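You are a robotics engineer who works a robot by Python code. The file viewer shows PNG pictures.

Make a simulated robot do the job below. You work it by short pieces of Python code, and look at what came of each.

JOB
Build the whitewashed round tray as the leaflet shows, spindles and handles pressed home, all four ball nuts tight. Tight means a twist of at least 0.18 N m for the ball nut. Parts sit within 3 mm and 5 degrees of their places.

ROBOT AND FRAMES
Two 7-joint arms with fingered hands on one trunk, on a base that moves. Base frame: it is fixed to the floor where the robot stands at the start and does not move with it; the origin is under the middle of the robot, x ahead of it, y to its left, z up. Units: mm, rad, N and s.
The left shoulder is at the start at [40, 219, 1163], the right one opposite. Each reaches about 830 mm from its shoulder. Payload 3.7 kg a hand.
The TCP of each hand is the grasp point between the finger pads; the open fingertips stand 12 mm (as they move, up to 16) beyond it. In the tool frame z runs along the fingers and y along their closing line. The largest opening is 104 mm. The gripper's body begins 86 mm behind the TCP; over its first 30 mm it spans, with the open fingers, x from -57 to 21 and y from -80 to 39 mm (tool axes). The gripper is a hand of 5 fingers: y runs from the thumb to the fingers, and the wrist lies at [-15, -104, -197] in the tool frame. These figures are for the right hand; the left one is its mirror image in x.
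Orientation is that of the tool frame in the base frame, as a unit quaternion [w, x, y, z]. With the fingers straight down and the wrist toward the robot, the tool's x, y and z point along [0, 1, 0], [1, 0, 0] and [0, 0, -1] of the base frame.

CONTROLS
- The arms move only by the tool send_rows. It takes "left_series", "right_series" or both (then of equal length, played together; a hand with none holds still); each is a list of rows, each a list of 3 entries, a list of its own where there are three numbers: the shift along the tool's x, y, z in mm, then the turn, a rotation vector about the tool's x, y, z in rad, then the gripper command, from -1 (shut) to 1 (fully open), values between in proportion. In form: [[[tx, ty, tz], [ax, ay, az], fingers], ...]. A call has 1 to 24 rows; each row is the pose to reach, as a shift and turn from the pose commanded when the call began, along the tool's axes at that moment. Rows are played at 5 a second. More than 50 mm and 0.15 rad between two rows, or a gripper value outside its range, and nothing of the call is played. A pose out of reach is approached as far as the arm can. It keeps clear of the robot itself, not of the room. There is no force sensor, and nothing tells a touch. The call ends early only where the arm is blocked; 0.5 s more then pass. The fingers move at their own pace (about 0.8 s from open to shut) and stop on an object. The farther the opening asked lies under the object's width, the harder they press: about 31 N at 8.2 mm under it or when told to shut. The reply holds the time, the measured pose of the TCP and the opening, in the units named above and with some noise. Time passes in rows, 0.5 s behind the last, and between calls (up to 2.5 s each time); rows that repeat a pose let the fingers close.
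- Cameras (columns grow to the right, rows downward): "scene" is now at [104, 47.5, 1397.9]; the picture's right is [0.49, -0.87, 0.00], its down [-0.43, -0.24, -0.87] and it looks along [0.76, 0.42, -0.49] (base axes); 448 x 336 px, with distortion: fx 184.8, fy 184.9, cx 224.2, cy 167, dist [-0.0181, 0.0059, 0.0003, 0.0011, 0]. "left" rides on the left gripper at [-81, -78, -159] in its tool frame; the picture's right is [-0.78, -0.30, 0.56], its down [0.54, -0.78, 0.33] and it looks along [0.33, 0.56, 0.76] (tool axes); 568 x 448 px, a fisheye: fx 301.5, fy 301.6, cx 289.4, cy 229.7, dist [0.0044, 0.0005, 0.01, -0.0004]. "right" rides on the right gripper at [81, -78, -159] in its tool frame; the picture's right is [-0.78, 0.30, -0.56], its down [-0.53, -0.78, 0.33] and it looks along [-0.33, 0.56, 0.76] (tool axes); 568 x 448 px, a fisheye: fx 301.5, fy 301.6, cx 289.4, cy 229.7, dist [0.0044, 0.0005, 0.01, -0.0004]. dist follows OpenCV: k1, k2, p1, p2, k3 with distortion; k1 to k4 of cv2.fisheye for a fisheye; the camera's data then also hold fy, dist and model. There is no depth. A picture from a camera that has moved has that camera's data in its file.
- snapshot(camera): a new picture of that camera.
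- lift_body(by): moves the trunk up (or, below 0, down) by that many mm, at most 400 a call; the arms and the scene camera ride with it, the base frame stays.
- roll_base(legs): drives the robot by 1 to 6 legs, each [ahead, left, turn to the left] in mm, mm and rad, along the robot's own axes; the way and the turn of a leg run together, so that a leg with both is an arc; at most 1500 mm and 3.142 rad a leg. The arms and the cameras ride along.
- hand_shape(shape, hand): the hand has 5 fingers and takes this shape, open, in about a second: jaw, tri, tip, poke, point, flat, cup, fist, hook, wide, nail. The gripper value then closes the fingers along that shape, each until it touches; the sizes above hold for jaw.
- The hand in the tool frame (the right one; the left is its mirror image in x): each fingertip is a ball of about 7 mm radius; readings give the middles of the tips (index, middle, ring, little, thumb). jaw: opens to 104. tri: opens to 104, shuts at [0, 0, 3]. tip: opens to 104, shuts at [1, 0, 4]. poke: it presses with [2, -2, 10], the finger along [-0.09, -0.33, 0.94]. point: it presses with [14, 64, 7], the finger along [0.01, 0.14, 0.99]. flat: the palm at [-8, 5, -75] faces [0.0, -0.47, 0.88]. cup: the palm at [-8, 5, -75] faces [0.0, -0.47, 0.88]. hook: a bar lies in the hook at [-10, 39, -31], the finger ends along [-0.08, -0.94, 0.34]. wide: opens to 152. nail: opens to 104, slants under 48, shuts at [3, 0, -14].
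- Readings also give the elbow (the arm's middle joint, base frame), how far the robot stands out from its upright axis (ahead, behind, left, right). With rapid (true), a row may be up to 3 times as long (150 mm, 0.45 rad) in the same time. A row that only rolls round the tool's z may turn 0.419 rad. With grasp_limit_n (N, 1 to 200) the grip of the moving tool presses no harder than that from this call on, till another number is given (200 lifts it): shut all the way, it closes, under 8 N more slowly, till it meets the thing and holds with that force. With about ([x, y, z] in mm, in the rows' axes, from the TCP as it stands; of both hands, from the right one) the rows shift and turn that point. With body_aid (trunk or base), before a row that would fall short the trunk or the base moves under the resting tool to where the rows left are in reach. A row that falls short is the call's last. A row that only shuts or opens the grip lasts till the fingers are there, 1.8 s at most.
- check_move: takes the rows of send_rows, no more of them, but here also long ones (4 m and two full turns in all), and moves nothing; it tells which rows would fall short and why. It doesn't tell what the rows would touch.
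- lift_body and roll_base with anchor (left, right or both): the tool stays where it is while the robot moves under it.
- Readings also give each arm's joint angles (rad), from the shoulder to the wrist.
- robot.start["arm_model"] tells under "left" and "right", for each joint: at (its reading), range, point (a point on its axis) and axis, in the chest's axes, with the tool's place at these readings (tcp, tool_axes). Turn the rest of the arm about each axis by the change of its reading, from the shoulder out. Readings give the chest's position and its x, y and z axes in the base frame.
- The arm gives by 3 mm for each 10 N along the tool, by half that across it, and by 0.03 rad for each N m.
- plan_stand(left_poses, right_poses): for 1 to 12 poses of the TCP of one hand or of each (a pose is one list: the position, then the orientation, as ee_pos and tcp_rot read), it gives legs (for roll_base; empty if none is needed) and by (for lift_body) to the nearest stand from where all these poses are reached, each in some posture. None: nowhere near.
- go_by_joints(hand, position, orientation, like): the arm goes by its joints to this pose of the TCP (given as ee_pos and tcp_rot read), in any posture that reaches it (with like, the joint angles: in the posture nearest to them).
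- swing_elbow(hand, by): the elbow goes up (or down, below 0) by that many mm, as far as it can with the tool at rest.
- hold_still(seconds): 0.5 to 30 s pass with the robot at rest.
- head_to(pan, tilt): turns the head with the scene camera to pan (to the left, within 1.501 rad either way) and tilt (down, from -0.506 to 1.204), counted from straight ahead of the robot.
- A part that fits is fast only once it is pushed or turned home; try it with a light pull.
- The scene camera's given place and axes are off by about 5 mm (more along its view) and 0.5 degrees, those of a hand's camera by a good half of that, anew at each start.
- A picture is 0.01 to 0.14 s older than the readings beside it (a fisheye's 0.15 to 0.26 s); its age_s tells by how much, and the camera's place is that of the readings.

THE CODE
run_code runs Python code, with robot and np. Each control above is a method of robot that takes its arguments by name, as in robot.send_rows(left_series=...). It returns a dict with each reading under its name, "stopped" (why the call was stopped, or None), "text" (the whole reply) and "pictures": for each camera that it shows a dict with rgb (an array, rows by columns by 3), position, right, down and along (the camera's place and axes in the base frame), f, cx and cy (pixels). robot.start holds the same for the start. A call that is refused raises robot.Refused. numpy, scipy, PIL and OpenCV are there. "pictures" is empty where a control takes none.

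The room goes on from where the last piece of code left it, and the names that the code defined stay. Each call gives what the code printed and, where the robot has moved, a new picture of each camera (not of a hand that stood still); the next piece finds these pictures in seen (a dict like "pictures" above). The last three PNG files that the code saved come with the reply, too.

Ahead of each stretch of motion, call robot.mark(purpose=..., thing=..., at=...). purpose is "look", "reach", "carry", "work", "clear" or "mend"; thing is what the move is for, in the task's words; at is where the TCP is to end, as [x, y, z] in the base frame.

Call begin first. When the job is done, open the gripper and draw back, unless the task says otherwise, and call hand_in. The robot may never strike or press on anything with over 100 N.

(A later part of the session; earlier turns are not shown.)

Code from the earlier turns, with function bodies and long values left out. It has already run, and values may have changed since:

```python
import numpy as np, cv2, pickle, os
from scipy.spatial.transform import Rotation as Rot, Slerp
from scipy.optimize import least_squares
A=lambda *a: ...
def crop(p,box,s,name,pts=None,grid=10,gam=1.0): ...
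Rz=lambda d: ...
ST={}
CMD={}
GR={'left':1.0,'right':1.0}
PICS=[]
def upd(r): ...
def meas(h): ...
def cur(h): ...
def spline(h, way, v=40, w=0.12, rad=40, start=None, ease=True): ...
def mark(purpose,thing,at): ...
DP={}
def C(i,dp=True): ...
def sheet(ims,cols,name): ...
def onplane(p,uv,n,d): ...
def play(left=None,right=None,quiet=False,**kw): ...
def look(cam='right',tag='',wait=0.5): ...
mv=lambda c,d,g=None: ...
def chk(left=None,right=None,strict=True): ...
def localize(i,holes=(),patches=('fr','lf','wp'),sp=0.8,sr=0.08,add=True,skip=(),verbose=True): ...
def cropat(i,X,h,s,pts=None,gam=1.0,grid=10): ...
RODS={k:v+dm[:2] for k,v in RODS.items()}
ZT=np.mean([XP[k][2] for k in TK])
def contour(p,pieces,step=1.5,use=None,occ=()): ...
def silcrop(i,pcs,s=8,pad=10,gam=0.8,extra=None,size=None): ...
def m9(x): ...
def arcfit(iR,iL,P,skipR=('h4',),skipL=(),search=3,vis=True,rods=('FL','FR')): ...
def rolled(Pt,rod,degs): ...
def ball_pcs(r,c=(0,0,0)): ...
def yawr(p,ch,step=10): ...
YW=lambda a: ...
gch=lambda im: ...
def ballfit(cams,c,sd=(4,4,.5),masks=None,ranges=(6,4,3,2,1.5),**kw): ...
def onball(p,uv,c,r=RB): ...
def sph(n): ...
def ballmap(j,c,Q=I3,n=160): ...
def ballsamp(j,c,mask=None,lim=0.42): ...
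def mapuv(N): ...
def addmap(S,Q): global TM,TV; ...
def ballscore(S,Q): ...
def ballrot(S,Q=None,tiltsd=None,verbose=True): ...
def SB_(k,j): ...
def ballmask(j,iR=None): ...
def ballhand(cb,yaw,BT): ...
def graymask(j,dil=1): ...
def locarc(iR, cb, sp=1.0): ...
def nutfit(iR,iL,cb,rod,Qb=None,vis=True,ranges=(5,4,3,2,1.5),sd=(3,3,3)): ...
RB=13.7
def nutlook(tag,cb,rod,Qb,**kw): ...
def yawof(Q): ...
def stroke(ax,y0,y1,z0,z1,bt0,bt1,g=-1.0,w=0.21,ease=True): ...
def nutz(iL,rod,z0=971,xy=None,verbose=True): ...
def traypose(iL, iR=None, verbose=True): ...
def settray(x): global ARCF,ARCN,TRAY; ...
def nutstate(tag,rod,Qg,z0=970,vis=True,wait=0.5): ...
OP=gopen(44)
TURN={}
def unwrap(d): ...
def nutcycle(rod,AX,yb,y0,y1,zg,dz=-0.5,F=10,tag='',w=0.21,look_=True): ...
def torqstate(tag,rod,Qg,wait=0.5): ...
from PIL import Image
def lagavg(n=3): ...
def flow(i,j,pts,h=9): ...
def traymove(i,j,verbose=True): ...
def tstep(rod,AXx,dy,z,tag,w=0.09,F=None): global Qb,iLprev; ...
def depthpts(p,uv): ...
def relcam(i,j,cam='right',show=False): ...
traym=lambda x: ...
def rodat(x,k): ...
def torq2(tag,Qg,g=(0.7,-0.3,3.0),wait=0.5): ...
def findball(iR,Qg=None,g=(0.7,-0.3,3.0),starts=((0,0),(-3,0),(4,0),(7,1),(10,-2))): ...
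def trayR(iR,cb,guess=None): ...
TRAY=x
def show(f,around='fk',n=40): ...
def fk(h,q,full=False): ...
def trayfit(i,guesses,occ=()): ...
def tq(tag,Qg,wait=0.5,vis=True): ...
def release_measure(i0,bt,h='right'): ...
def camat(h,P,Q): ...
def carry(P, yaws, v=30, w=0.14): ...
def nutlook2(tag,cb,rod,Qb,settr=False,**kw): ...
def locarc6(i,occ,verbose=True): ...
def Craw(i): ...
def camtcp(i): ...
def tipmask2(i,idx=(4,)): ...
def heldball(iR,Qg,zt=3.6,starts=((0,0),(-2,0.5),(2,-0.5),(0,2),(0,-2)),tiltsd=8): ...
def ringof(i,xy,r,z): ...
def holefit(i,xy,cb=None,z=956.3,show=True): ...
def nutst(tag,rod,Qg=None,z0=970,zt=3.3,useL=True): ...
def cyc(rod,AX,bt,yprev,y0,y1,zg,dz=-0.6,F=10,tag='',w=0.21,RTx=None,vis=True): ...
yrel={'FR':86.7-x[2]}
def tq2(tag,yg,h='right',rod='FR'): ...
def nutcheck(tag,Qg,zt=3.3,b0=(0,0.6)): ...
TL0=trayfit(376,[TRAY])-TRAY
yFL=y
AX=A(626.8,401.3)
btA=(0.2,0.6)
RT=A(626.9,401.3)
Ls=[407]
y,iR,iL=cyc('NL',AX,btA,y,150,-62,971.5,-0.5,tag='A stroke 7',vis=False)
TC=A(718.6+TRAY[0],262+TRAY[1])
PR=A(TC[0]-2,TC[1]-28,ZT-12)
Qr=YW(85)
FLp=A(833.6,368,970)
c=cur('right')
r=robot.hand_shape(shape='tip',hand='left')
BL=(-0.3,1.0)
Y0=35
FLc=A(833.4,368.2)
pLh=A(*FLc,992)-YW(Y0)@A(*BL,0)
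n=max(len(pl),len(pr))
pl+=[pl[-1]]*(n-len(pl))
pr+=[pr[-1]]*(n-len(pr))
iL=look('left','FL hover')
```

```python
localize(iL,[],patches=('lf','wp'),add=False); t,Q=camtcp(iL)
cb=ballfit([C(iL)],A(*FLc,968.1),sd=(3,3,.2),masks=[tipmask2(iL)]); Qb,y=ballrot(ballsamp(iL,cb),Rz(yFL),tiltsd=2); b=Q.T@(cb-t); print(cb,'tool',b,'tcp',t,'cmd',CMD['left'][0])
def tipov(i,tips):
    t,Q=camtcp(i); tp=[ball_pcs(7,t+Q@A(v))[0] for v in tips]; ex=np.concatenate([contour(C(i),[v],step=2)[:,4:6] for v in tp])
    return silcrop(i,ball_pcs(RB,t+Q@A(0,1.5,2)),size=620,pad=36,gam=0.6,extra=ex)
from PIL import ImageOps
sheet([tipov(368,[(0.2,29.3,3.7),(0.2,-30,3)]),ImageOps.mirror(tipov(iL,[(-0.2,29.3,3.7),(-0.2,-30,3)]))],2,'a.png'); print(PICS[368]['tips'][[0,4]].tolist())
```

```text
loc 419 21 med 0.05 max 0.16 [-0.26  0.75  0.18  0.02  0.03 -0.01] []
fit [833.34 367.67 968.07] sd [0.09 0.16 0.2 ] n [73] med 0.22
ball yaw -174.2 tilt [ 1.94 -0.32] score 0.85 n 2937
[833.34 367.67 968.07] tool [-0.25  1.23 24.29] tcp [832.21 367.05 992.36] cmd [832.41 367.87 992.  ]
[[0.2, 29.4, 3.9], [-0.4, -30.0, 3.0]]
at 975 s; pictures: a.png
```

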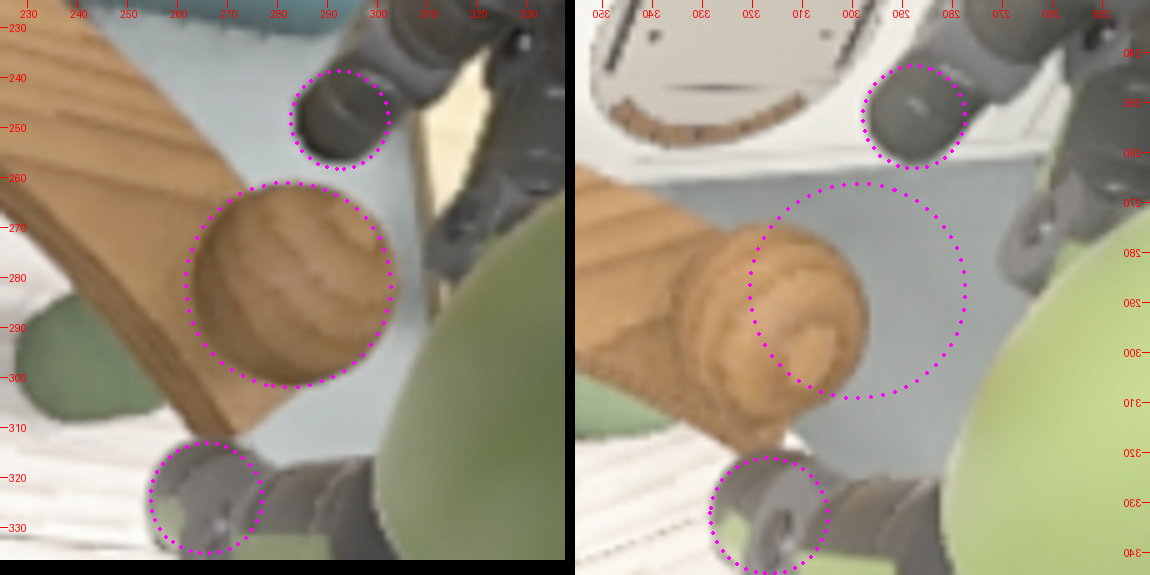

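```python
c=cur('left'); AX=(c[0]+c[1]@A(b[0],b[1],0))[:2]; BL=(0.0,1.3); zt=969.6; p=A(*AX,zt)-c[1]@A(*BL,0); ROD='FL'
x=trayfit(iL,[TRAY],occ=ball_pcs(RB+1,cb)); print(x); yrel['FL']=y
mark('work','ball nut',p); play(left=[(p+A(0,0,13),c[1],OP),(p+A(0,0,4),c[1],OP),(p,c[1],OP)],quiet=True)
i1=look('left','FL open'); cb,Qb,y,bt=heldball(i1,Rz(y),1.7,tiltsd=2); assert abs(bt[0])<1.8 and abs(bt[1]-1.3)<2
def tq3(tag,yg,h,rod):
    i=look(h,tag,0.5); cb,Qb,y,bt=heldball(i,Rz(yg),1.7,starts=((0,1),(-3.5,1),(3.5,1),(-6,1),(6,1)),tiltsd=2); t,Q=camtcp(i); o='left' if h=='right' else 'right'
    d=-((yrel[rod]-y+30)%360-30); yrel[rod]=y; TURN[rod]+=d
    print(tag,'cmd %.1f'%yawof(CMD[h][1]),'lag %.2f'%((yawof(Q)-yawof(CMD[h][1])+180)%360-180),'perr',t-CMD[h][0],'nut moved %.1f total %.0f'%(d,TURN[rod]),PICS[i]['tips'][[0,4]].tolist(),'anchor %.1f'%(meas(o)[0]-CMD[o][0])[2])
    silcrop(i,ball_pcs(RB,cb),size=500,pad=40,gam=0.7).save('a.png'); return i,y,bt
q=stroke(AX,Y0,-55,zt,zt,BL,BL,w=0.125,ease=False); chk(left=q)
play(left=[(p,c[1],-1.0)],grasp_limit_n=200,quiet=True); print(np.array(ST['left_fingertips'])[[0,4]].tolist(),ST['left_opening'])
play(left=q,quiet=True); i2,y,bt=tq3('C pinch 90',y-84,'left','FL')
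```

```text
419 [(0.083, [-5.2, 23.2, -9.8])]
[-5.2  23.25 -9.76]
pic 420 left FL open
ball [831.86 367.26 967.61] in tool [-0.78  0.58  1.68] yaw -174.3 tilt [1.67 0.15] score 0.80 of 3 tcp [830.94 367.56 969.29] cmd [711.51 257.88 870.28]
[[0.5, 16.3, 4.0], [0.5, -18.8, 3.2]] 20.3
pic 421 left C pinch 90
ball [842.82 376.31 966.71] in tool [1.43 2.38 1.72] yaw 76.7 tilt [ 0.1  -4.74] score 0.18 of 5 tcp [840.25 377.42 968.4 ] cmd [711.51 257.88 870.28]
C pinch 90 cmd -55.0 lag 0.44 perr [ 7.44  7.98 -1.2 ] nut moved -109.1 total -1554 [[-3.2, -2.9, -1.0], [4.9, 7.7, -5.2]] anchor 10.9
at 982 s; pictures: scene, left, a.png
```

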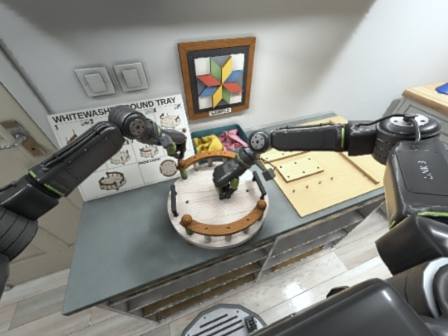

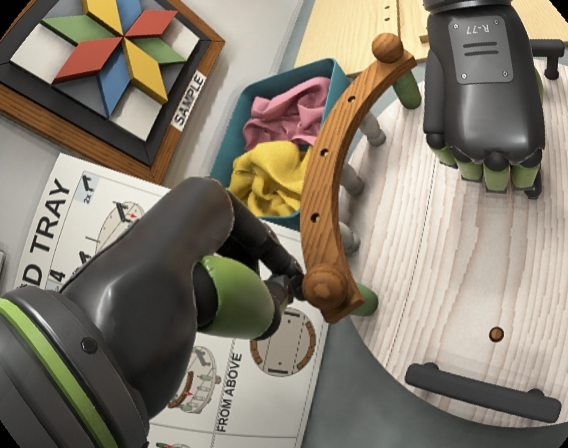

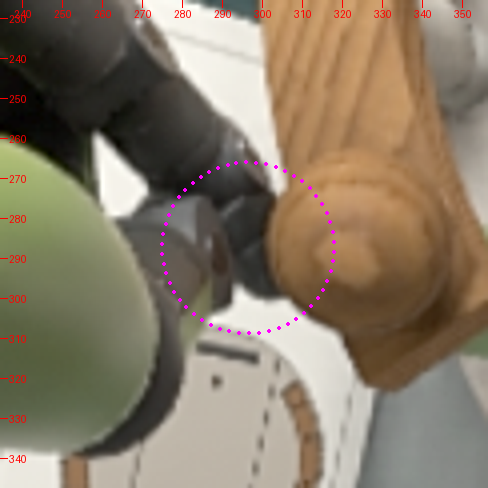

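```python
c=cur('left'); print(meas('left')[0]-c[0]); e=A(7.4,8.0,0); mark('mend','ball nut',c[0]+e*1.15)
play(left=[mv(c,e*0.7),mv(c,e*1.15)],quiet=True); c2=cur('left'); play(left=[(c2[0],c2[1],OP)],quiet=True); print(meas('left')[0]-c2[0],meas('right')[0]-CMD['right'][0])
i3=look('left','FL after pop'); localize(i3,[],patches=('lf','wp'),add=False,verbose=False); t,Q=camtcp(i3)
cb,Qb,y,bt=heldball(i3,None,1.7,starts=((-14,1),(-17,1),(-11,1),(-20,0)),tiltsd=2); print('turned',(y+174.3+180)%360-180)
g=TRAY.copy(); nr=rodat(g,'FL'); dd=A(cb[0]-nr[0],cb[1]-nr[1],0); x=trayfit(i3,[g+dd,g+0.5*dd+A(0,0,1),g+0.5*dd-A(0,0,1)],occ=ball_pcs(RB+1,cb))
silcrop(i3,ball_pcs(RB,cb),size=500,pad=40,gam=0.7).save('a.png')
```

```text
[ 8.65  7.76 -1.4 ]
[-0.29 -0.31  0.3 ] [-0.44  2.59 11.52]
pic 422 left FL after pop
ball [833.18 372.53 968.19] in tool [-10.65   0.54   1.75] yaw 4.1 tilt [-0.5   3.14] score 0.33 of 4 tcp [841.59 379.09 969.94] cmd [711.51 257.88 870.28]
turned 178.41499908263052
422 [(0.067, [-8.1, 30.7, -11.1]), (0.067, [-4.6, 18.9, -5.0]), (0.067, [-4.6, 19.0, -6.8])]
at 985 s; pictures: scene, left, a.png
```

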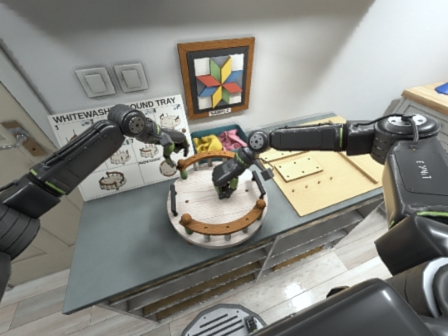

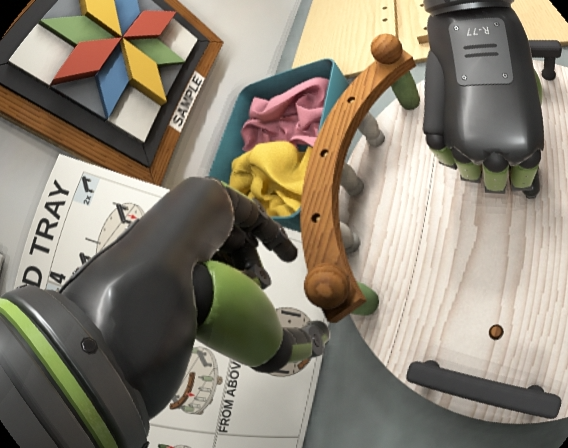

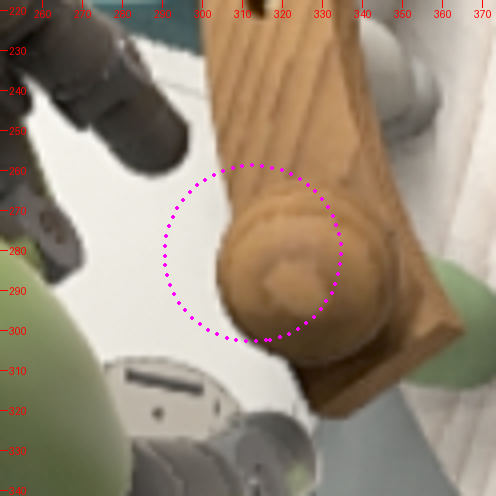

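```python
def ballat(i,px,Qg=None,z=968.1):
    t,Q=camtcp(i); X=onplane(C(i),A(*px)*1.0,A(0,0,1.),z); cb=ballfit([C(i)],X,sd=(2,2,.2),masks=[tipmask2(i)],ranges=(3,2,1.5),verbose=False)
    Qb,y=ballrot(ballsamp(i,cb),Qg,tiltsd=2); b=Q.T@(cb-t); print('ball',cb,'tool',b,'tcp',t); return cb,Qb,y,b
cb,Qb,y,bt=ballat(i3,(326,287)); print('turned',(y+174.3+180)%360-180)
cb1,_,y1,b1=ballat(i2,(324,286))
g=TRAY.copy(); nr=rodat(g,'FL'); dd=A(cb[0]-nr[0],cb[1]-nr[1],0); x=trayfit(i3,[g+dd,g+0.5*dd+A(0,0,1),g+0.5*dd-A(0,0,1)],occ=ball_pcs(RB+1,cb))
iR=look('right','fist',0); xr=trayfit(iR,[TRAY,x,TRAY+A(-2,-2,1)])
sheet([silcrop(i3,ball_pcs(RB,cb),size=500,pad=40,gam=0.7),silcrop(i3,traym(x),size=600,pad=10),Image.fromarray(PICS[iR]['rgb'])],3,'a.png')
```

```text
ball yaw 137.0 tilt [1.2  0.71] score 0.76 n 2956
ball [822.75 374.68 968.18] tool [-17.96  -7.21   1.75] tcp [841.59 379.09 969.94]
turned -48.66025549434005
ball yaw 136.3 tilt [0.98 0.21] score 0.83 n 2955
ball [821.69 373.53 968.27] tool [-17.38  -7.59  -0.03] tcp [840.25 377.42 968.4 ]
422 [(0.07, [-12.1, 25.8, -7.5]), (0.051, [-12.1, 25.9, -8.9]), (0.051, [-12.1, 25.9, -8.9])]
pic 423 right fist
423 [(0.06, [-7.2, 23.6, -8.6]), (0.038, [-9.9, 27.4, -9.3]), (0.038, [-9.7, 27.1, -7.1])]
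at 985 s; pictures: none, as the robot has not moved
```

```python
settray(x); yrel['FL']=y; TURN['FL']=-1445-48.7; AX=cb[:2]+A(0.3,-0.2); BL=(0.3,1.3); c=cur('left'); b0=(c[1].T@(A(*AX,0)-c[0]*A(1,1,0)))[:2]
mark('mend','ball nut',A(*AX,zt)); q=stroke(AX,-55,-15,zt,zt,b0,BL,g=OP,w=0.13,ease=False); play(left=q,quiet=True)
i1=look('left','FL open'); cb,Qb,y,bt=heldball(i1,Rz(y),1.7,tiltsd=2); print(camtcp(i1)[0]-CMD['left'][0])
```

```text
pic 424 left FL open
ball [822.12 372.73 968.73] in tool [-0.64  1.23  1.61] yaw 136.0 tilt [ 0.44 -0.34] score 0.80 of 3 tcp [821.09 373.65 970.34] cmd [711.51 257.88 870.28]
[-0.63 -0.87  0.74]
at 987 s; pictures: scene, left
```

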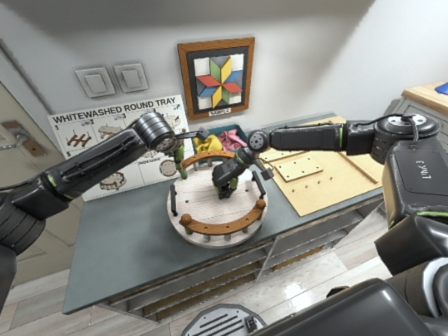

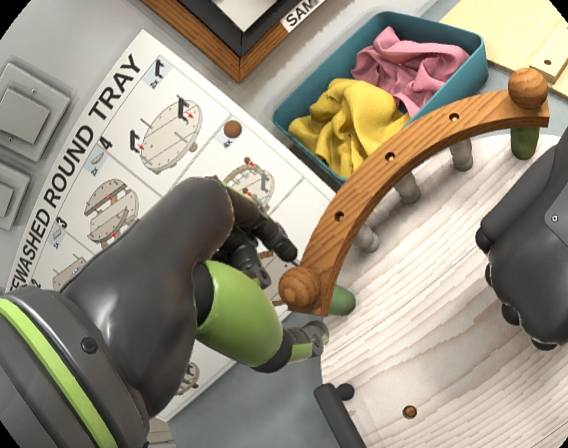

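```python
c=cur('left'); AX=(c[0]+c[1]@A(bt[0],bt[1],0))[:2]; BL=(0.7,1.0); p=A(*AX,zt)-c[1]@A(*BL,0); mark('work','ball nut',p); yrel['FL']=y
play(left=[(p,c[1],OP-0.1),(p,c[1],-1.0)],grasp_limit_n=200,quiet=True); print(np.array(ST['left_fingertips'])[[0,4]].tolist(),ST['left_opening'],meas('left')[0]-p)
play(left=stroke(AX,-15,-33,zt,zt,BL,BL,w=0.08,ease=False),quiet=True); i2,y,bt=tq3('C pinch +18',y-10,'left','FL')
```

```text
[[-1.6, 18.3, 3.6], [0.3, -16.4, 2.1]] 24.0 [-1.02 -0.17 -0.6 ]
pic 425 left C pinch +18
ball [823.5  371.83 968.02] in tool [0.18 1.54 1.45] yaw 122.8 tilt [-0.31 -1.19] score 0.77 of 5 tcp [822.1  372.52 969.47] cmd [711.51 257.88 870.28]
C pinch +18 cmd -33.0 lag 0.23 perr [ 0.58 -1.03 -0.13] nut moved -13.2 total -1507 [[-1.6, 18.3, 3.6], [-3.2, -18.0, 2.2]] anchor 10.0
at 991 s; pictures: scene, left, a.png
```

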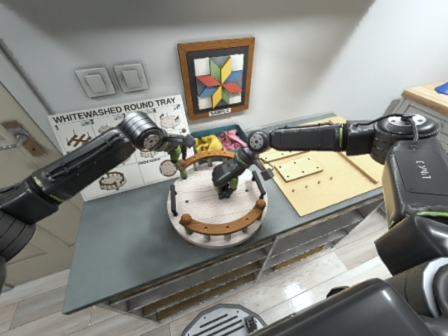

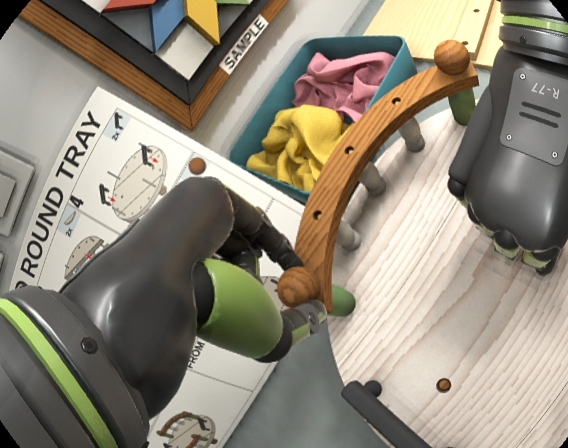

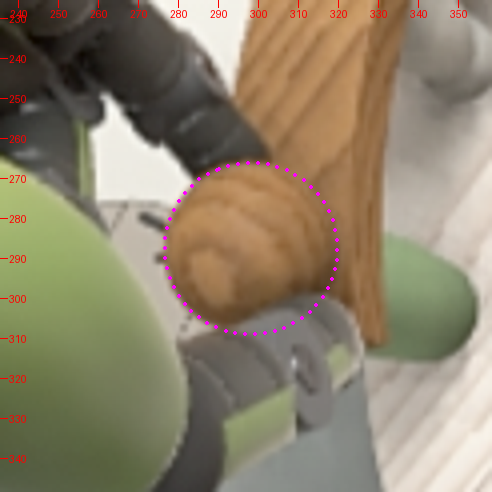

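```python
play(left=stroke(AX,-33,-51,zt,zt,BL,BL,w=0.08,ease=False),quiet=True); i2,y,bt=tq3('C pinch +36',y-13,'left','FL')
```

```text
pic 426 left C pinch +36
ball [823.63 373.79 967.98] in tool [0.73 1.81 1.45] yaw 105.5 tilt [-1.14 -0.85] score 0.75 of 5 tcp [821.93 374.73 969.43] cmd [711.51 257.88 870.28]
C pinch +36 cmd -51.0 lag 0.25 perr [ 0.36  0.8  -0.17] nut moved -17.3 total -1524 [[-1.6, 18.3, 3.6], [-2.0, -17.6, 2.4]] anchor 10.1
at 993 s; pictures: scene, left, a.png
```

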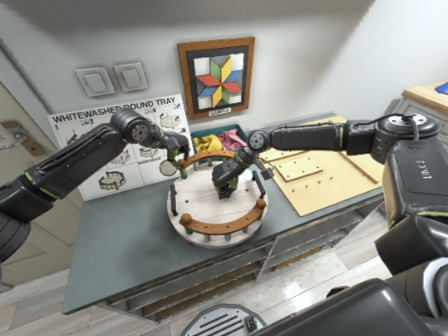

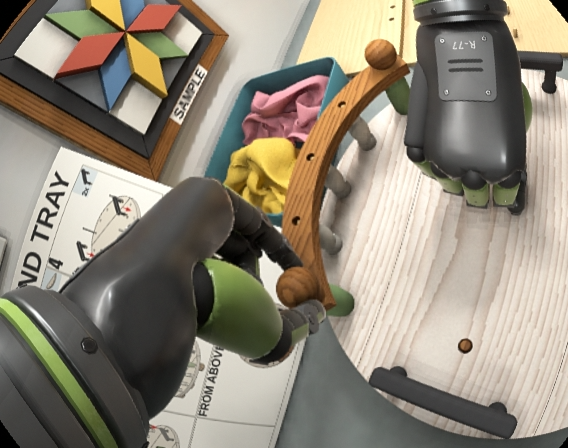

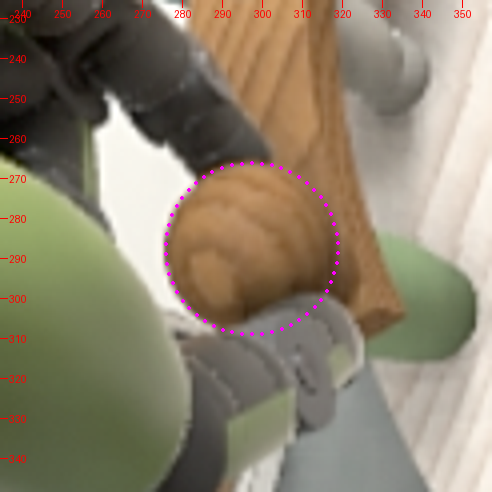

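```python
ya=-51
for k in range(3):
    t0=TURN['FL']; q=stroke(AX,ya,ya-18,zt,zt,BL,BL,w=0.08,ease=False); chk(left=q); play(left=q,quiet=True); ya-=18
    i2,y,bt=tq3('C pinch',y-13,'left','FL'); lag=(yawof(camtcp(i2)[1])-ya+180)%360-180
    if t0-TURN['FL']<11 or abs(bt[0]-0.5)>2.5 or lag>0.6: break
```

```text
pic 427 left C pinch
ball [824.31 373.49 968.25] in tool [1.68 2.12 1.66] yaw 86.5 tilt [-1.38 -0.88] score 0.70 of 4 tcp [821.98 374.85 969.93] cmd [711.51 257.88 870.28]
C pinch cmd -69.0 lag 0.42 perr [0.25 0.57 0.33] nut moved -19.1 total -1543 [[-1.7, 17.8, 3.7], [-0.7, -16.1, 2.0]] anchor 10.1
pic 428 left C pinch
ball [823.78 373.42 967.96] in tool [3.49 1.82 1.57] yaw 83.3 tilt [-0.57 -0.15] score 0.66 of 5 tcp [820.19 375.04 969.52] cmd [711.51 257.88 870.28]
C pinch cmd -87.0 lag 0.33 perr [-1.8   0.49 -0.08] nut moved -3.2 total -1546 [[-1.5, 17.5, 3.3], [-0.7, -16.1, 2.0]] anchor 10.1
at 996 s; pictures: scene, left, a.png
```

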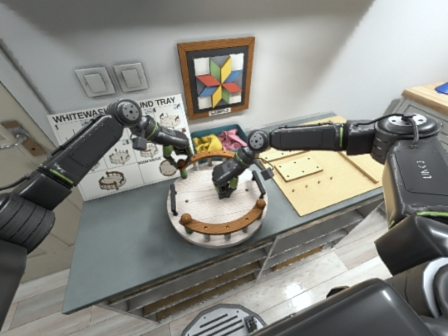

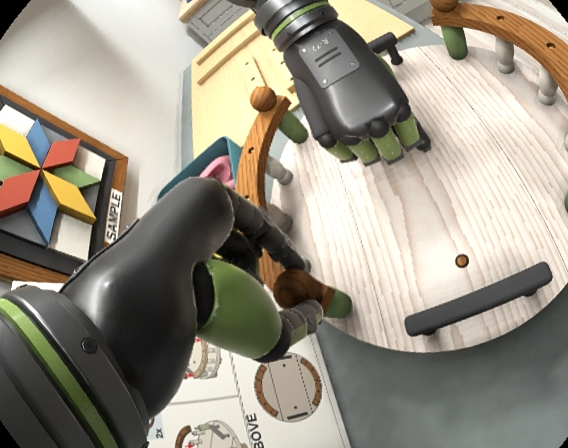

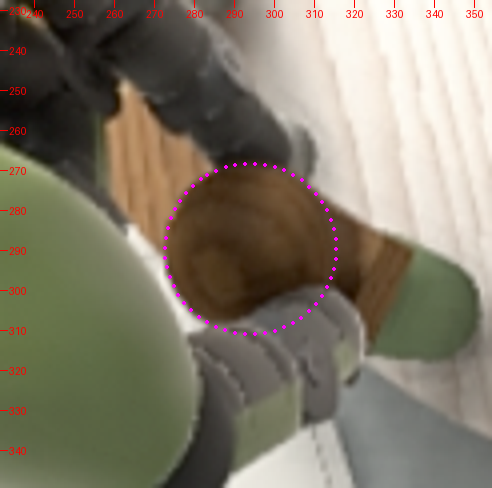

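```python
i3,T=release_measure(i2,bt,'left'); cb,Qb,y2,bt2=heldball(i3,Rz(y),1.7,starts=((0,1),(3,1),(-3,1)),tiltsd=2); print(yawof(camtcp(i3)[1])-ya)
```

```text
pic 429 left released
rel 428 429 n 104 med 0.16 shift [1.45 0.82 0.57] rot deg [0.025, -0.158, -0.048] sd [0.014, 0.042, 0.012] -> twist 0.03 Nm
force on hand [-9.69 -5.45 -1.89] its moment -0.035 => twist on nut 0.06 Nm
ball [824.37 373.56 967.55] in tool [1.64 1.74 1.45] yaw 84.1 tilt [0.59 0.04] score 0.75 of 2 tcp [822.63 375.21 968.99] cmd [711.51 257.88 870.28]
0.30223052711376397
at 999 s; pictures: scene, left
```

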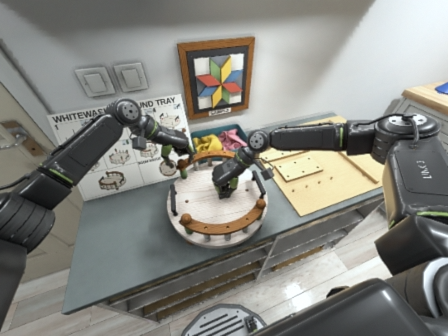

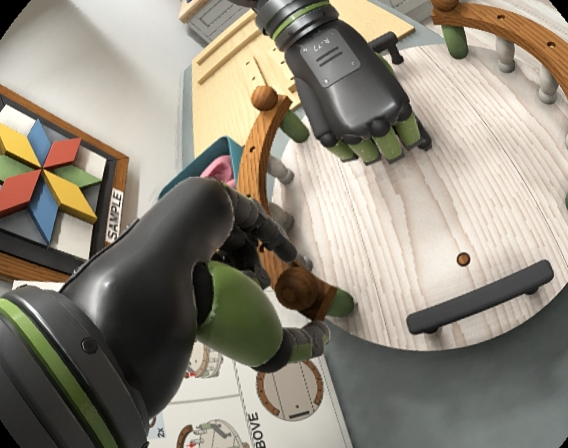

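```python
c=cur('left'); AX=(c[0]+c[1]@A(bt2[0],bt2[1],0))[:2]; BL=(-2.0,1.3); mark('work','ball nut',A(*AX,zt)); yrel['FL']=y2
play(left=stroke(AX,-87,-50,zt,zt,bt2[:2],BL,g=OP,w=0.14,ease=False),quiet=True)
i1=look('left','FL open'); cb,Qb,y,bt=heldball(i1,Rz(y2),1.7,starts=((-2,1),(0,1),(-4,1)),tiltsd=2); yrel['FL']=y; print('unloaded lag %.2f'%(yawof(camtcp(i1)[1])+50))
c=cur('left'); AX=(c[0]+c[1]@A(bt[0],bt[1],0))[:2]; p=A(*AX,zt)-c[1]@A(*BL,0)
play(left=([(p,c[1],OP-0.1)] if np.linalg.norm(p-c[0])>0.8 else [])+[(p,c[1],-1.0)],grasp_limit_n=200,quiet=True); print(np.array(ST['left_fingertips'])[[0,4]].tolist(),meas('left')[0]-p)
play(left=stroke(AX,-50,-62,zt,zt,BL,BL,w=0.11,ease=False),quiet=True); i2,y,bt=tq3('C lead 12',y-4,'left','FL')
```

```text
pic 430 left FL open
ball [822.44 374.42 968.16] in tool [-2.52  1.32  1.48] yaw 83.6 tilt [-0.4 -1.1] score 0.77 of 1 tcp [823.51 377.05 969.63] cmd [711.51 257.88 870.28]
unloaded lag 0.16
[[-4.9, 15.1, 2.8], [0.1, -15.1, 0.7]] [-0.24  0.15 -1.7 ]
pic 431 left C lead 12
ball [825.09 374.25 967.87] in tool [-6.06  2.65  1.54] yaw 82.6 tilt [-0.37 -0.86] score 0.71 of 5 tcp [829.14 379.48 969.42] cmd [711.51 257.88 870.28]
C lead 12 cmd -62.0 lag 0.54 perr [ 4.65  4.84 -0.18] nut moved -1.0 total -1547 [[-0.3, 14.0, 4.1], [2.9, -8.9, 3.6]] anchor 11.5
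at 1004 s; pictures: scene, left, a.png
```

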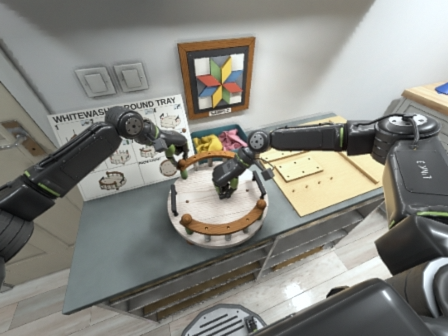

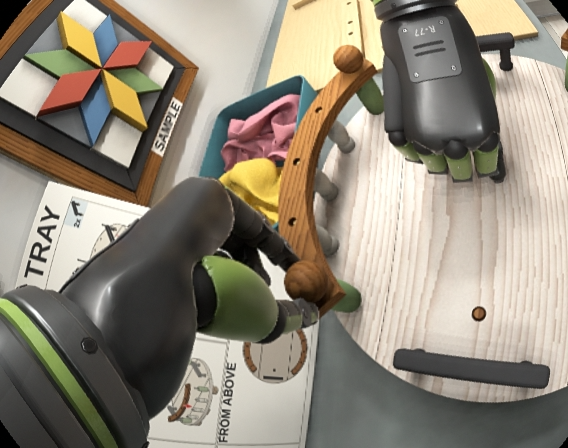

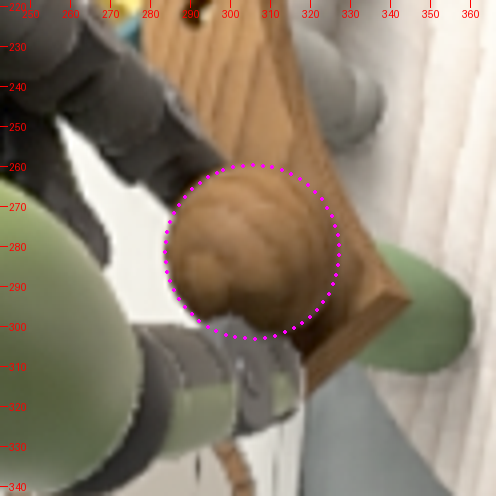

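```python
i3,T=release_measure(i2,bt,'left'); cb,Qb,y2,bt2=heldball(i3,Rz(y),1.7,starts=((-2,1),(0,1),(-5,1),(3,1)),tiltsd=2); print(yawof(camtcp(i3)[1])+62)
sheet([cropat(j,cb,(50,50),5,gam=0.55) for j in (425,427,428,431)]+[ImageOps.mirror(cropat(j,A(*RODS[k],968),(50,50),5,gam=0.55)) for j,k in ((330,'NR'),(332,'NR'),(364,'FR'),(367,'FR'))],4,'b.png')
```

```text
pic 432 left released
rel 431 432 n 113 med 0.25 shift [-1.99 -4.33 -1.18] rot deg [0.246, 0.5, -0.452] sd [0.01, 0.033, 0.017] -> twist 0.26 Nm
force on hand [13.28 28.85  3.93] its moment -0.050 => twist on nut 0.31 Nm
ball [819.41 371.11 967.78] in tool [-5.99  1.47  1.72] yaw 92.8 tilt [ 0.05 -1.12] score 0.11 of 4 tcp [824.   375.22 969.49] cmd [711.51 257.88 870.28]
0.025317121553335653
at 1006 s; pictures: scene, left, b.png
```

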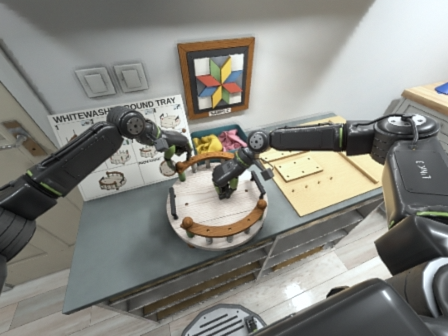

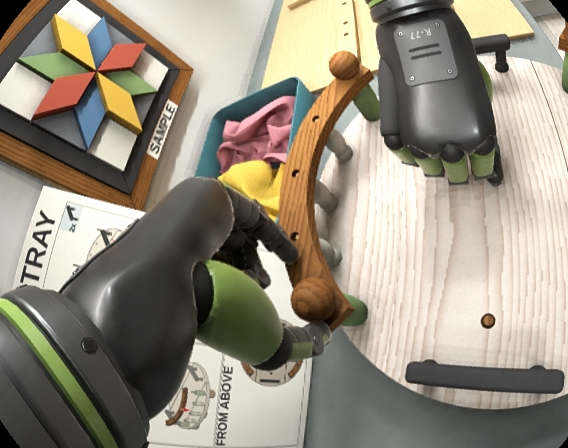

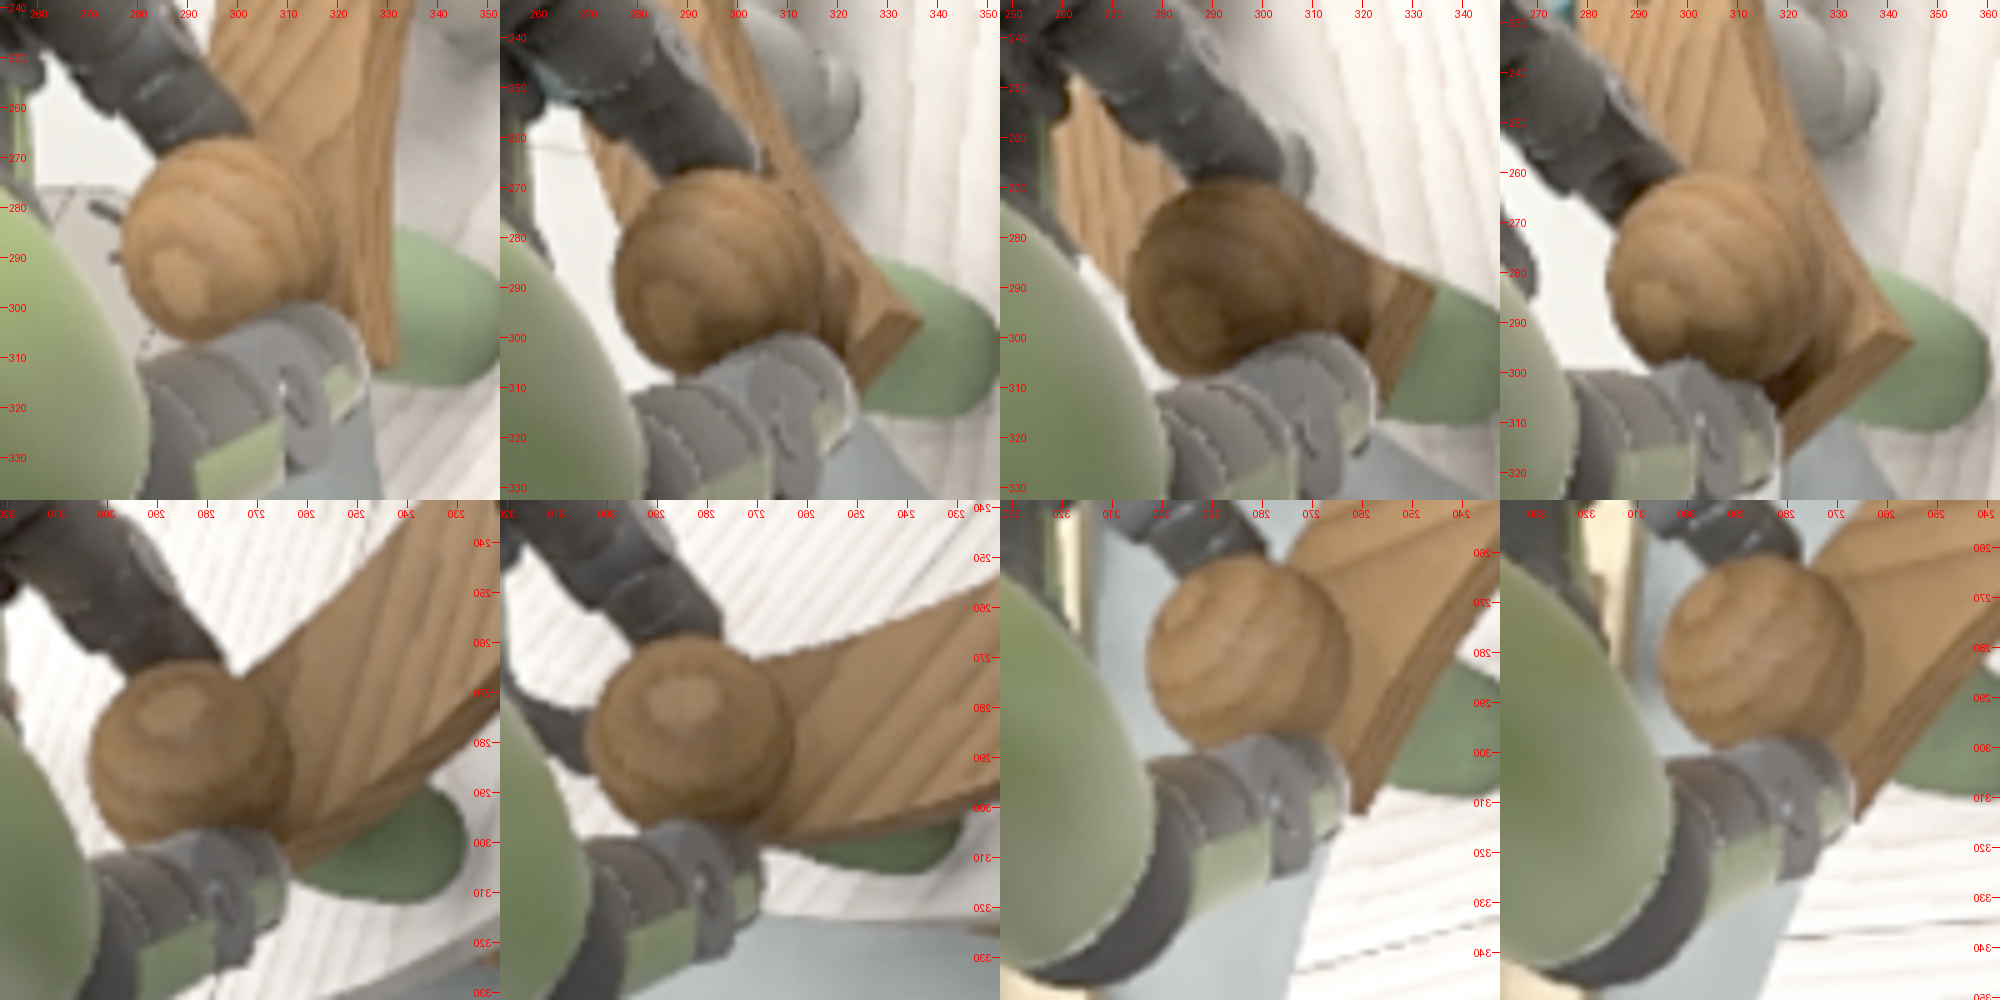

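```python
cb,Qb,y2,bt2=ballat(432,(313,300),Rz(83))
PAIRS=[(309,310),(317,318),(325,326),(330,331),(334,335),(365,366),(367,368),(369,370),(428,429),(431,432),(421,422)]
for i,j in PAIRS:
    h=PICS[i]['cam']; oi,oj=DP.pop(i,None),DP.pop(j,None); ti,Qi=camtcp(i); tj,Qj=camtcp(j)
    if oi is not None: DP[i]=oi
    if oj is not None: DP[j]=oj
    rot=lambda a,b:np.degrees(Rot.from_matrix(b@a.T).as_rotvec()).round(2)
    fi,fj=fk(h,PICS[i]['q']),fk(h,PICS[j]['q']); cR=PICS[i]['chest'][1]
    print(i,j,h[0],'cam',(tj-ti).round(1),rot(Qi,Qj),'read',rot(PICS[i]['tcp'][1],PICS[j]['tcp'][1]),'fk',(cR@(fj[0]-fi[0])).round(1),rot(cR@fi[1],cR@fj[1]),'dq',((PICS[j]['q']-PICS[i]['q'])*1000).round(0).astype(int).tolist(),'chest',(PICS[j]['chest'][0]-PICS[i]['chest'][0]).round(1))
```

```text
ball yaw 86.3 tilt [-0.07 -0.58] score 0.78 n 2955
ball [813.22 381.44 968.2 ] tool [ -6.59 -10.56   1.28] tcp [824.   375.22 969.49]
309 310 r cam [ 1.   1.6 -0.6] [ 0.04 -0.03 -0.09] read [ 0.16  0.2  -0.08] fk [ 0.1  0.3 -0.6] [ 0.07  0.11 -0.08] dq [-2, 0, 0, -2, 0, 1, 0] chest [1.4 2.5 0.2]
317 318 r cam [-3.7  0.3 -4.9] [-0.3   0.44  0.37] read [-0.07  0.41  0.41] fk [-1.7 -0.  -2.9] [-0.11  0.31  0.24] dq [-6, -2, -4, 1, -4, 2, 0] chest [-0.9  2.4 -0.6]
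325 326 r cam [-0.2  4.5  0.8] [0.17 0.16 0.19] read [0.18 0.15 0.1 ] fk [0.5 2.6 1. ] [0.14 0.1  0.1 ] dq [0, -4, 5, -7, 5, 3, -4] chest [-0.2  1.6  0.5]
330 331 r cam [ 2.  -0.1  0.5] [-0.05 -0.   -0.4 ] read [-0.14 -0.18 -0.61] fk [ 1.7 -1.4  1.5] [-0.24 -0.18 -0.53] dq [6, 0, 1, -1, 7, -7, 2] chest [ 0.3 -0.4 -0.4]
334 335 r cam [-1.8  0.9  1. ] [-0.04 -0.15 -0.35] read [ 0.32 -0.07 -0.16] fk [0.5 1.7 0.7] [ 0.16 -0.08 -0.36] dq [0, -5, 3, -5, 3, -3, 6] chest [-0.4  1.3 -1. ]
365 366 r cam [1.7 4.6 0.4] [ 0.33 -0.32  0.04] read [ 0.42 -0.24 -0.07] fk [1.7 4.5 2.3] [ 0.48 -0.43 -0.04] dq [2, -9, 4, -9, -2, 4, 4] chest [2.7 1.4 0.2]
367 368 r cam [-0.3  0.3  1.7] [-0.    0.04 -0.44] read [-0.23  0.28 -0.4 ] fk [0.4 0.1 1. ] [ 0.04  0.03 -0.27] dq [1, -2, 2, -4, 2, -3, 1] chest [ 0.6  0.2 -0.1]
369 370 r cam [-2.7 -1.3 -1. ] [-0.29  0.2  -0.05] read [-0.21  0.54  0.1 ] fk [-1.  -1.2 -2.4] [-0.23  0.49 -0.01] dq [-4, 0, -1, -3, 2, -2, -5] chest [-1.3 -1.3  1.3]
428 429 l cam [ 2.4  0.2 -0.5] [ 0.01 -0.06 -0.03] read [-0.02 -0.11  0.  ] fk [1.5 1.2 0.9] [ 0.02 -0.13  0.01] dq [2, 0, 2, -5, 0, -2, -5] chest [ 0.6 -0.   0. ]
431 432 l cam [-5.1 -4.3  0.1] [ 0.26  0.58 -0.52] read [ 0.19  0.59 -0.62] fk [-4.1 -4.4 -2. ] [ 0.25  0.61 -0.79] dq [0, -11, -4, -5, 9, -7, -6] chest [-3.7 -0.2  0.3]
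421 422 l cam [0.4 1.7 1.8] [ 0.21  0.52 -0.46] read [ 0.17  0.48 -0.57] fk [ 2.9  1.3 -1.2] [ 0.2   0.81 -0.45] dq [2, -11, 5, -35, 23, -9, -34] chest [-2.9 -1.1 -0.1]
at 1006 s; pictures: none, as the robot has not moved
```

```python
localize(432,[],patches=('lf','wp'),add=False,verbose=False); cb,Qb,y2,bt2=ballat(432,(313,300),Rz(86))
g=TRAY.copy(); nr=rodat(g,'FL'); dd=A(cb[0]-nr[0],cb[1]-nr[1],0); x=trayfit(432,[g+dd,g+0.5*dd+A(0,0,2),g+0.3*dd+A(0,0,3),g+0.5*dd+A(0,0,4)],occ=ball_pcs(RB+1,cb))
iR=look('right','fist',0); xr=trayfit(iR,[x,x+A(2,0,1),x+A(0,2,-1)]); print(x,xr,[rodat(x,k).round(1).tolist() for k in RODS],meas('right')[0]-CMD['right'][0])
print(onplane(C(320),A(205,306.),A(0,0,1.),852),onplane(C(394),A(99,116.),A(0,0,1.),852))
iS=look('scene','',0); sheet([Image.fromarray(PICS[iR]['rgb']),crop(PICS[iS],(140,130,300,270),4,None)],2,'a.png')
```

```text
ball yaw 86.3 tilt [-0.04 -0.69] score 0.77 n 2953
ball [813.55 381.8  968.23] tool [ -6.45 -10.43   1.59] tcp [824.15 375.63 969.83]
432 [(0.077, [-23.0, 36.6, -10.6]), (0.057, [-17.6, 28.2, -6.6]), (0.057, [-17.6, 28.2, -6.6]), (0.072, [-17.5, 28.3, -5.1])]
pic 433 right fist
433 [(0.048, [-15.3, 28.0, -7.2]), (0.045, [-15.4, 28.3, -5.4]), (0.046, [-15.4, 28.2, -8.7])]
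[-17.6   28.24  -6.62] [-15.44  28.3   -5.45] [[816.6, 378.1], [793.4, 178.1], [608.9, 402.6], [585.6, 203.0]] [-1.32  1.97 10.52]
[583.1  197.45 852.  ] [590.3  195.67 852.  ]
pic 434 scene
at 1006 s; pictures: a.png
```

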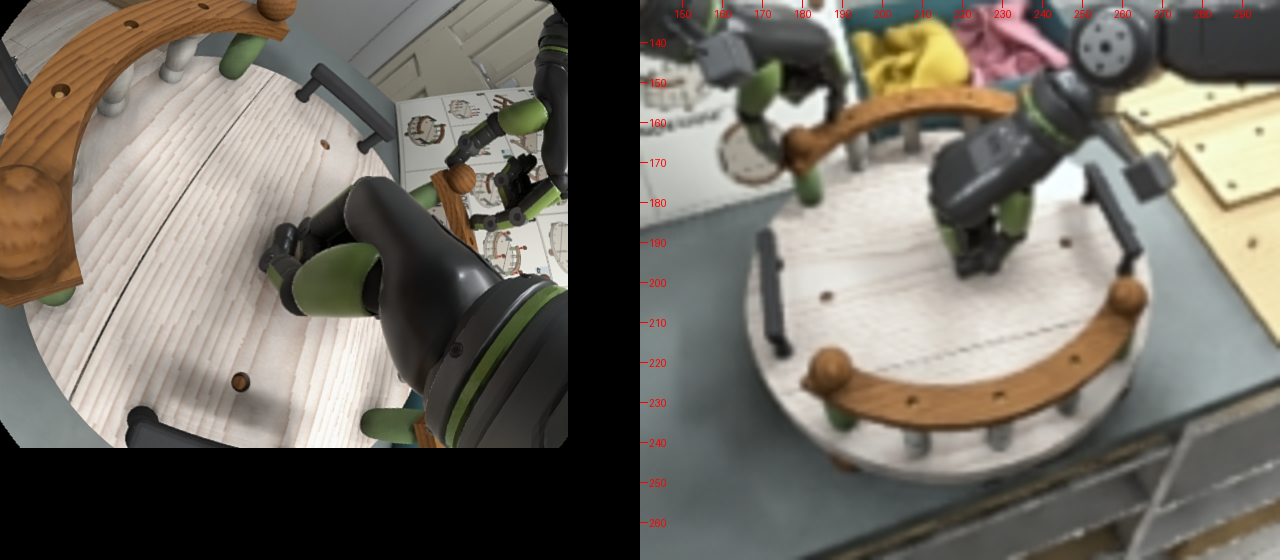

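```python
def bfit(i,px,z=968.0):
    X=onplane(C(i),A(*px)*1.0,A(0,0,1.),z); return ballfit([C(i)],X,sd=(2,2,.2),ranges=(4,3,2,1.5),verbose=False)
obs={'FL':cb[:2],'FR':bfit(432,(344,64))[:2],'NR':bfit(433,(27,222))[:2]}; print(obs,bfit(433,(461,178)))
def traybynuts(obs,g):
    r=least_squares(lambda x:np.concatenate([rodat(x,k)-v for k,v in obs.items()]),g); print('tray',r.x,'res',r.fun); return r.x
x=traybynuts(obs,x); settray(x); print(RODS)
```

```text
{'FL': array([813.55, 381.8 ]), 'FR': array([796.4 , 181.41]), 'NR': array([592.36, 198.13])} [811.73 377.94 967.86]
tray [-16.79  27.74  -4.38] res [ 0.34  0.2   2.11 -0.08 -2.44 -0.11]
{'FL': array([813.88, 381.99]), 'FR': array([798.5 , 181.33]), 'NL': array([605.43, 398.42]), 'NR': array([589.92, 198.02])}
at 1006 s; pictures: none, as the robot has not moved
```

```python
c=cur('left'); AX=cb[:2]+A(-0.3,-0.6); BL=(0.2,1.2); b0=(c[1].T@(A(*AX,0)-c[0]*A(1,1,0)))[:2]; mark('work','ball nut',A(*AX,zt))
ql=stroke(AX,-62,-30,zt,zt,b0,BL,g=OP,w=0.12,ease=False); cr=cur('right'); qr=[mv(cr,A(-1.3,2.0,-3.5)*(k+1)/len(ql)) for k in range(len(ql))]
play(left=ql,right=qr,quiet=True); print(meas('right')[0]-CMD['right'][0])
i1=look('left','FL open'); cb,Qb,y,bt=heldball(i1,Rz(86),1.7,starts=((0,1),(-2.5,1),(2.5,1)),tiltsd=2); yrel['FL']=y; print('unloaded lag %.2f'%(yawof(camtcp(i1)[1])+30),PICS[i1]['tips'][[0,4]].tolist())
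```

```text
[ 0.21  0.84 14.52]
pic 435 left FL open
ball [814.13 381.34 968.64] in tool [1.31 1.83 1.56] yaw 86.0 tilt [ 0.21 -1.28] score 0.73 of 2 tcp [811.88 381.12 970.19] cmd [710.21 259.88 866.78]
unloaded lag -0.09 [[-0.1, 28.6, 3.2], [-0.2, -30.2, 3.6]]
at 1008 s; pictures: scene, left
```

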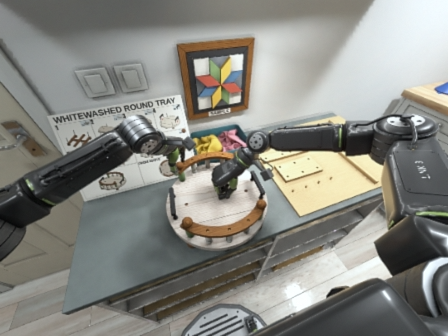

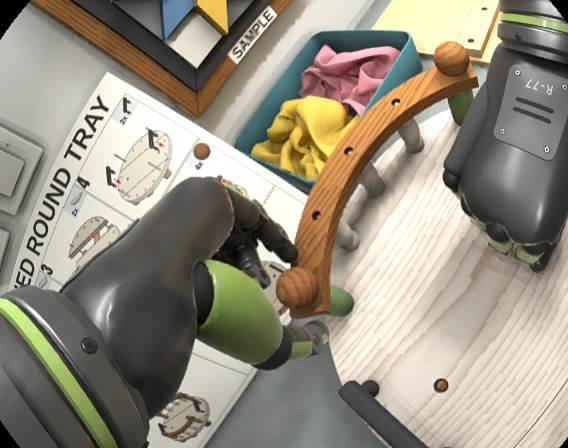

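```python
TURN['FL']=-1550; c=cur('left'); AX=(c[0]+c[1]@A(bt[0],bt[1],0))[:2]; BL=(0.3,1.3); p=A(*AX,zt)-c[1]@A(*BL,0)
play(left=[(p,c[1],OP-0.1),(p,c[1],-1.0)],grasp_limit_n=200,quiet=True); print(np.array(ST['left_fingertips'])[[0,4]].tolist(),meas('left')[0]-p)
play(left=stroke(AX,-30,-46,zt,zt,BL,BL,w=0.1,ease=False),quiet=True); i2,y,bt=tq3('C centred 16',y-4,'left','FL')
```

```text
[[-0.9, 16.2, 3.1], [-0.1, -15.9, 2.1]] [-0.34 -0.64 -1.8 ]
pic 436 left C centred 16
ball [814.72 380.59 966.92] in tool [-1.    2.52  1.6 ] yaw 85.6 tilt [-0.83 -1.37] score 0.70 of 5 tcp [813.66 383.09 968.51] cmd [710.21 259.88 866.78]
C centred 16 cmd -46.0 lag 0.54 perr [ 0.43  0.52 -1.09] nut moved -0.5 total -1550 [[-0.3, 16.7, 2.5], [-5.6, -14.8, 2.2]] anchor 14.8
at 1012 s; pictures: scene, left, a.png
```

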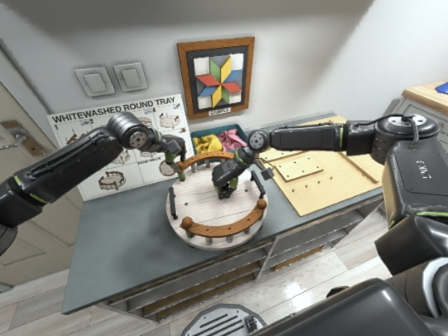

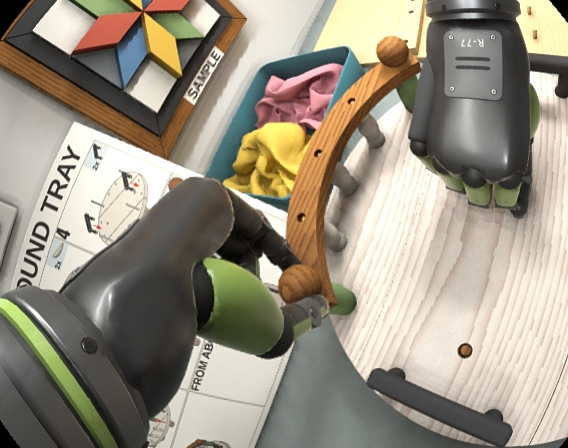

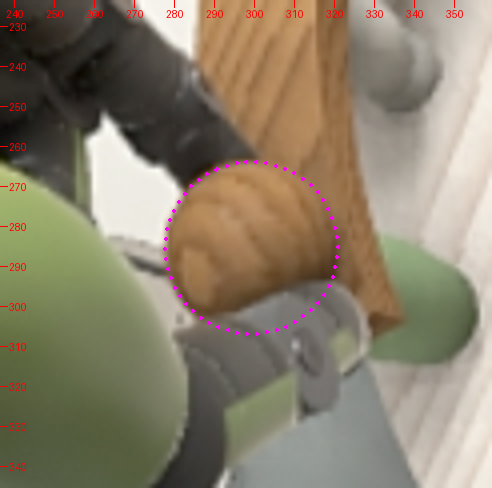

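```python
play(left=stroke(AX,-46,-56,zt,zt,BL,BL,w=0.09,ease=False),quiet=True); i2,y,bt=tq3('C centred 26',y-4,'left','FL')
```

```text
pic 437 left C centred 26
ball [813.75 381.12 964.87] in tool [1.38 1.98 1.73] yaw 70.8 tilt [-0.73 -1.31] score 0.63 of 5 tcp [811.5  381.99 966.61] cmd [710.21 259.88 866.78]
C centred 26 cmd -56.0 lag 0.08 perr [-1.88 -0.76 -2.99] nut moved -14.8 total -1565 [[0.3, 17.7, 4.2], [-3.3, -14.8, 3.4]] anchor 13.5
at 1013 s; pictures: scene, left, a.png
```

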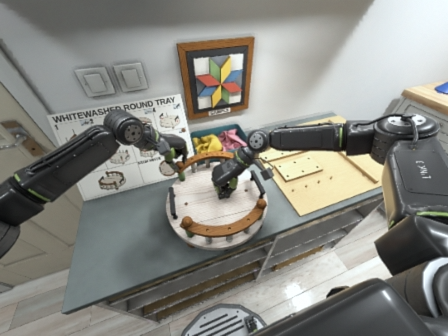

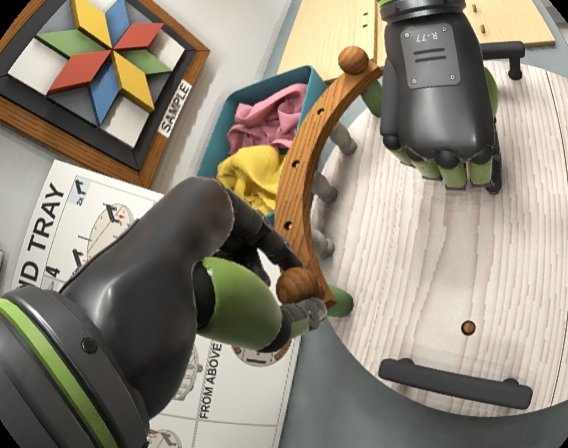

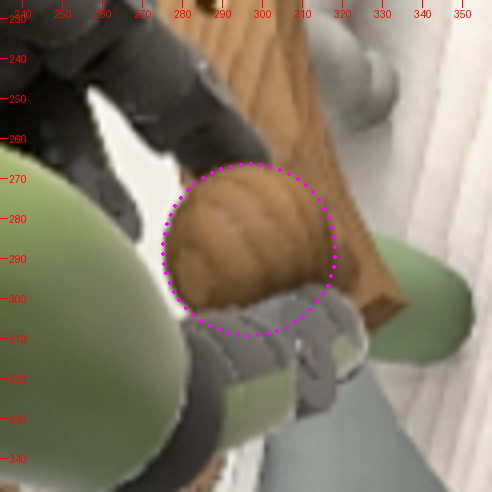

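```python
play(left=stroke(AX,-56,-70,zt,zt,BL,BL,w=0.09,ease=False),quiet=True); i2,y,bt=tq3('C centred 40',y-4,'left','FL')
```

```text
pic 438 left C centred 40
ball [804.86 371.51 967.08] in tool [-5.22  1.41  1.67] yaw 75.4 tilt [-1.11 -5.29] score 0.24 of 5 tcp [809.31 374.6  968.71] cmd [710.21 259.88 866.78]
C centred 40 cmd -70.0 lag -0.45 perr [-4.32 -8.36 -0.89] nut moved 4.7 total -1561 [[-1.0, 13.0, 3.4], [-11.3, -2.5, 0.6]] anchor 13.4
at 1017 s; pictures: scene, left, a.png
```

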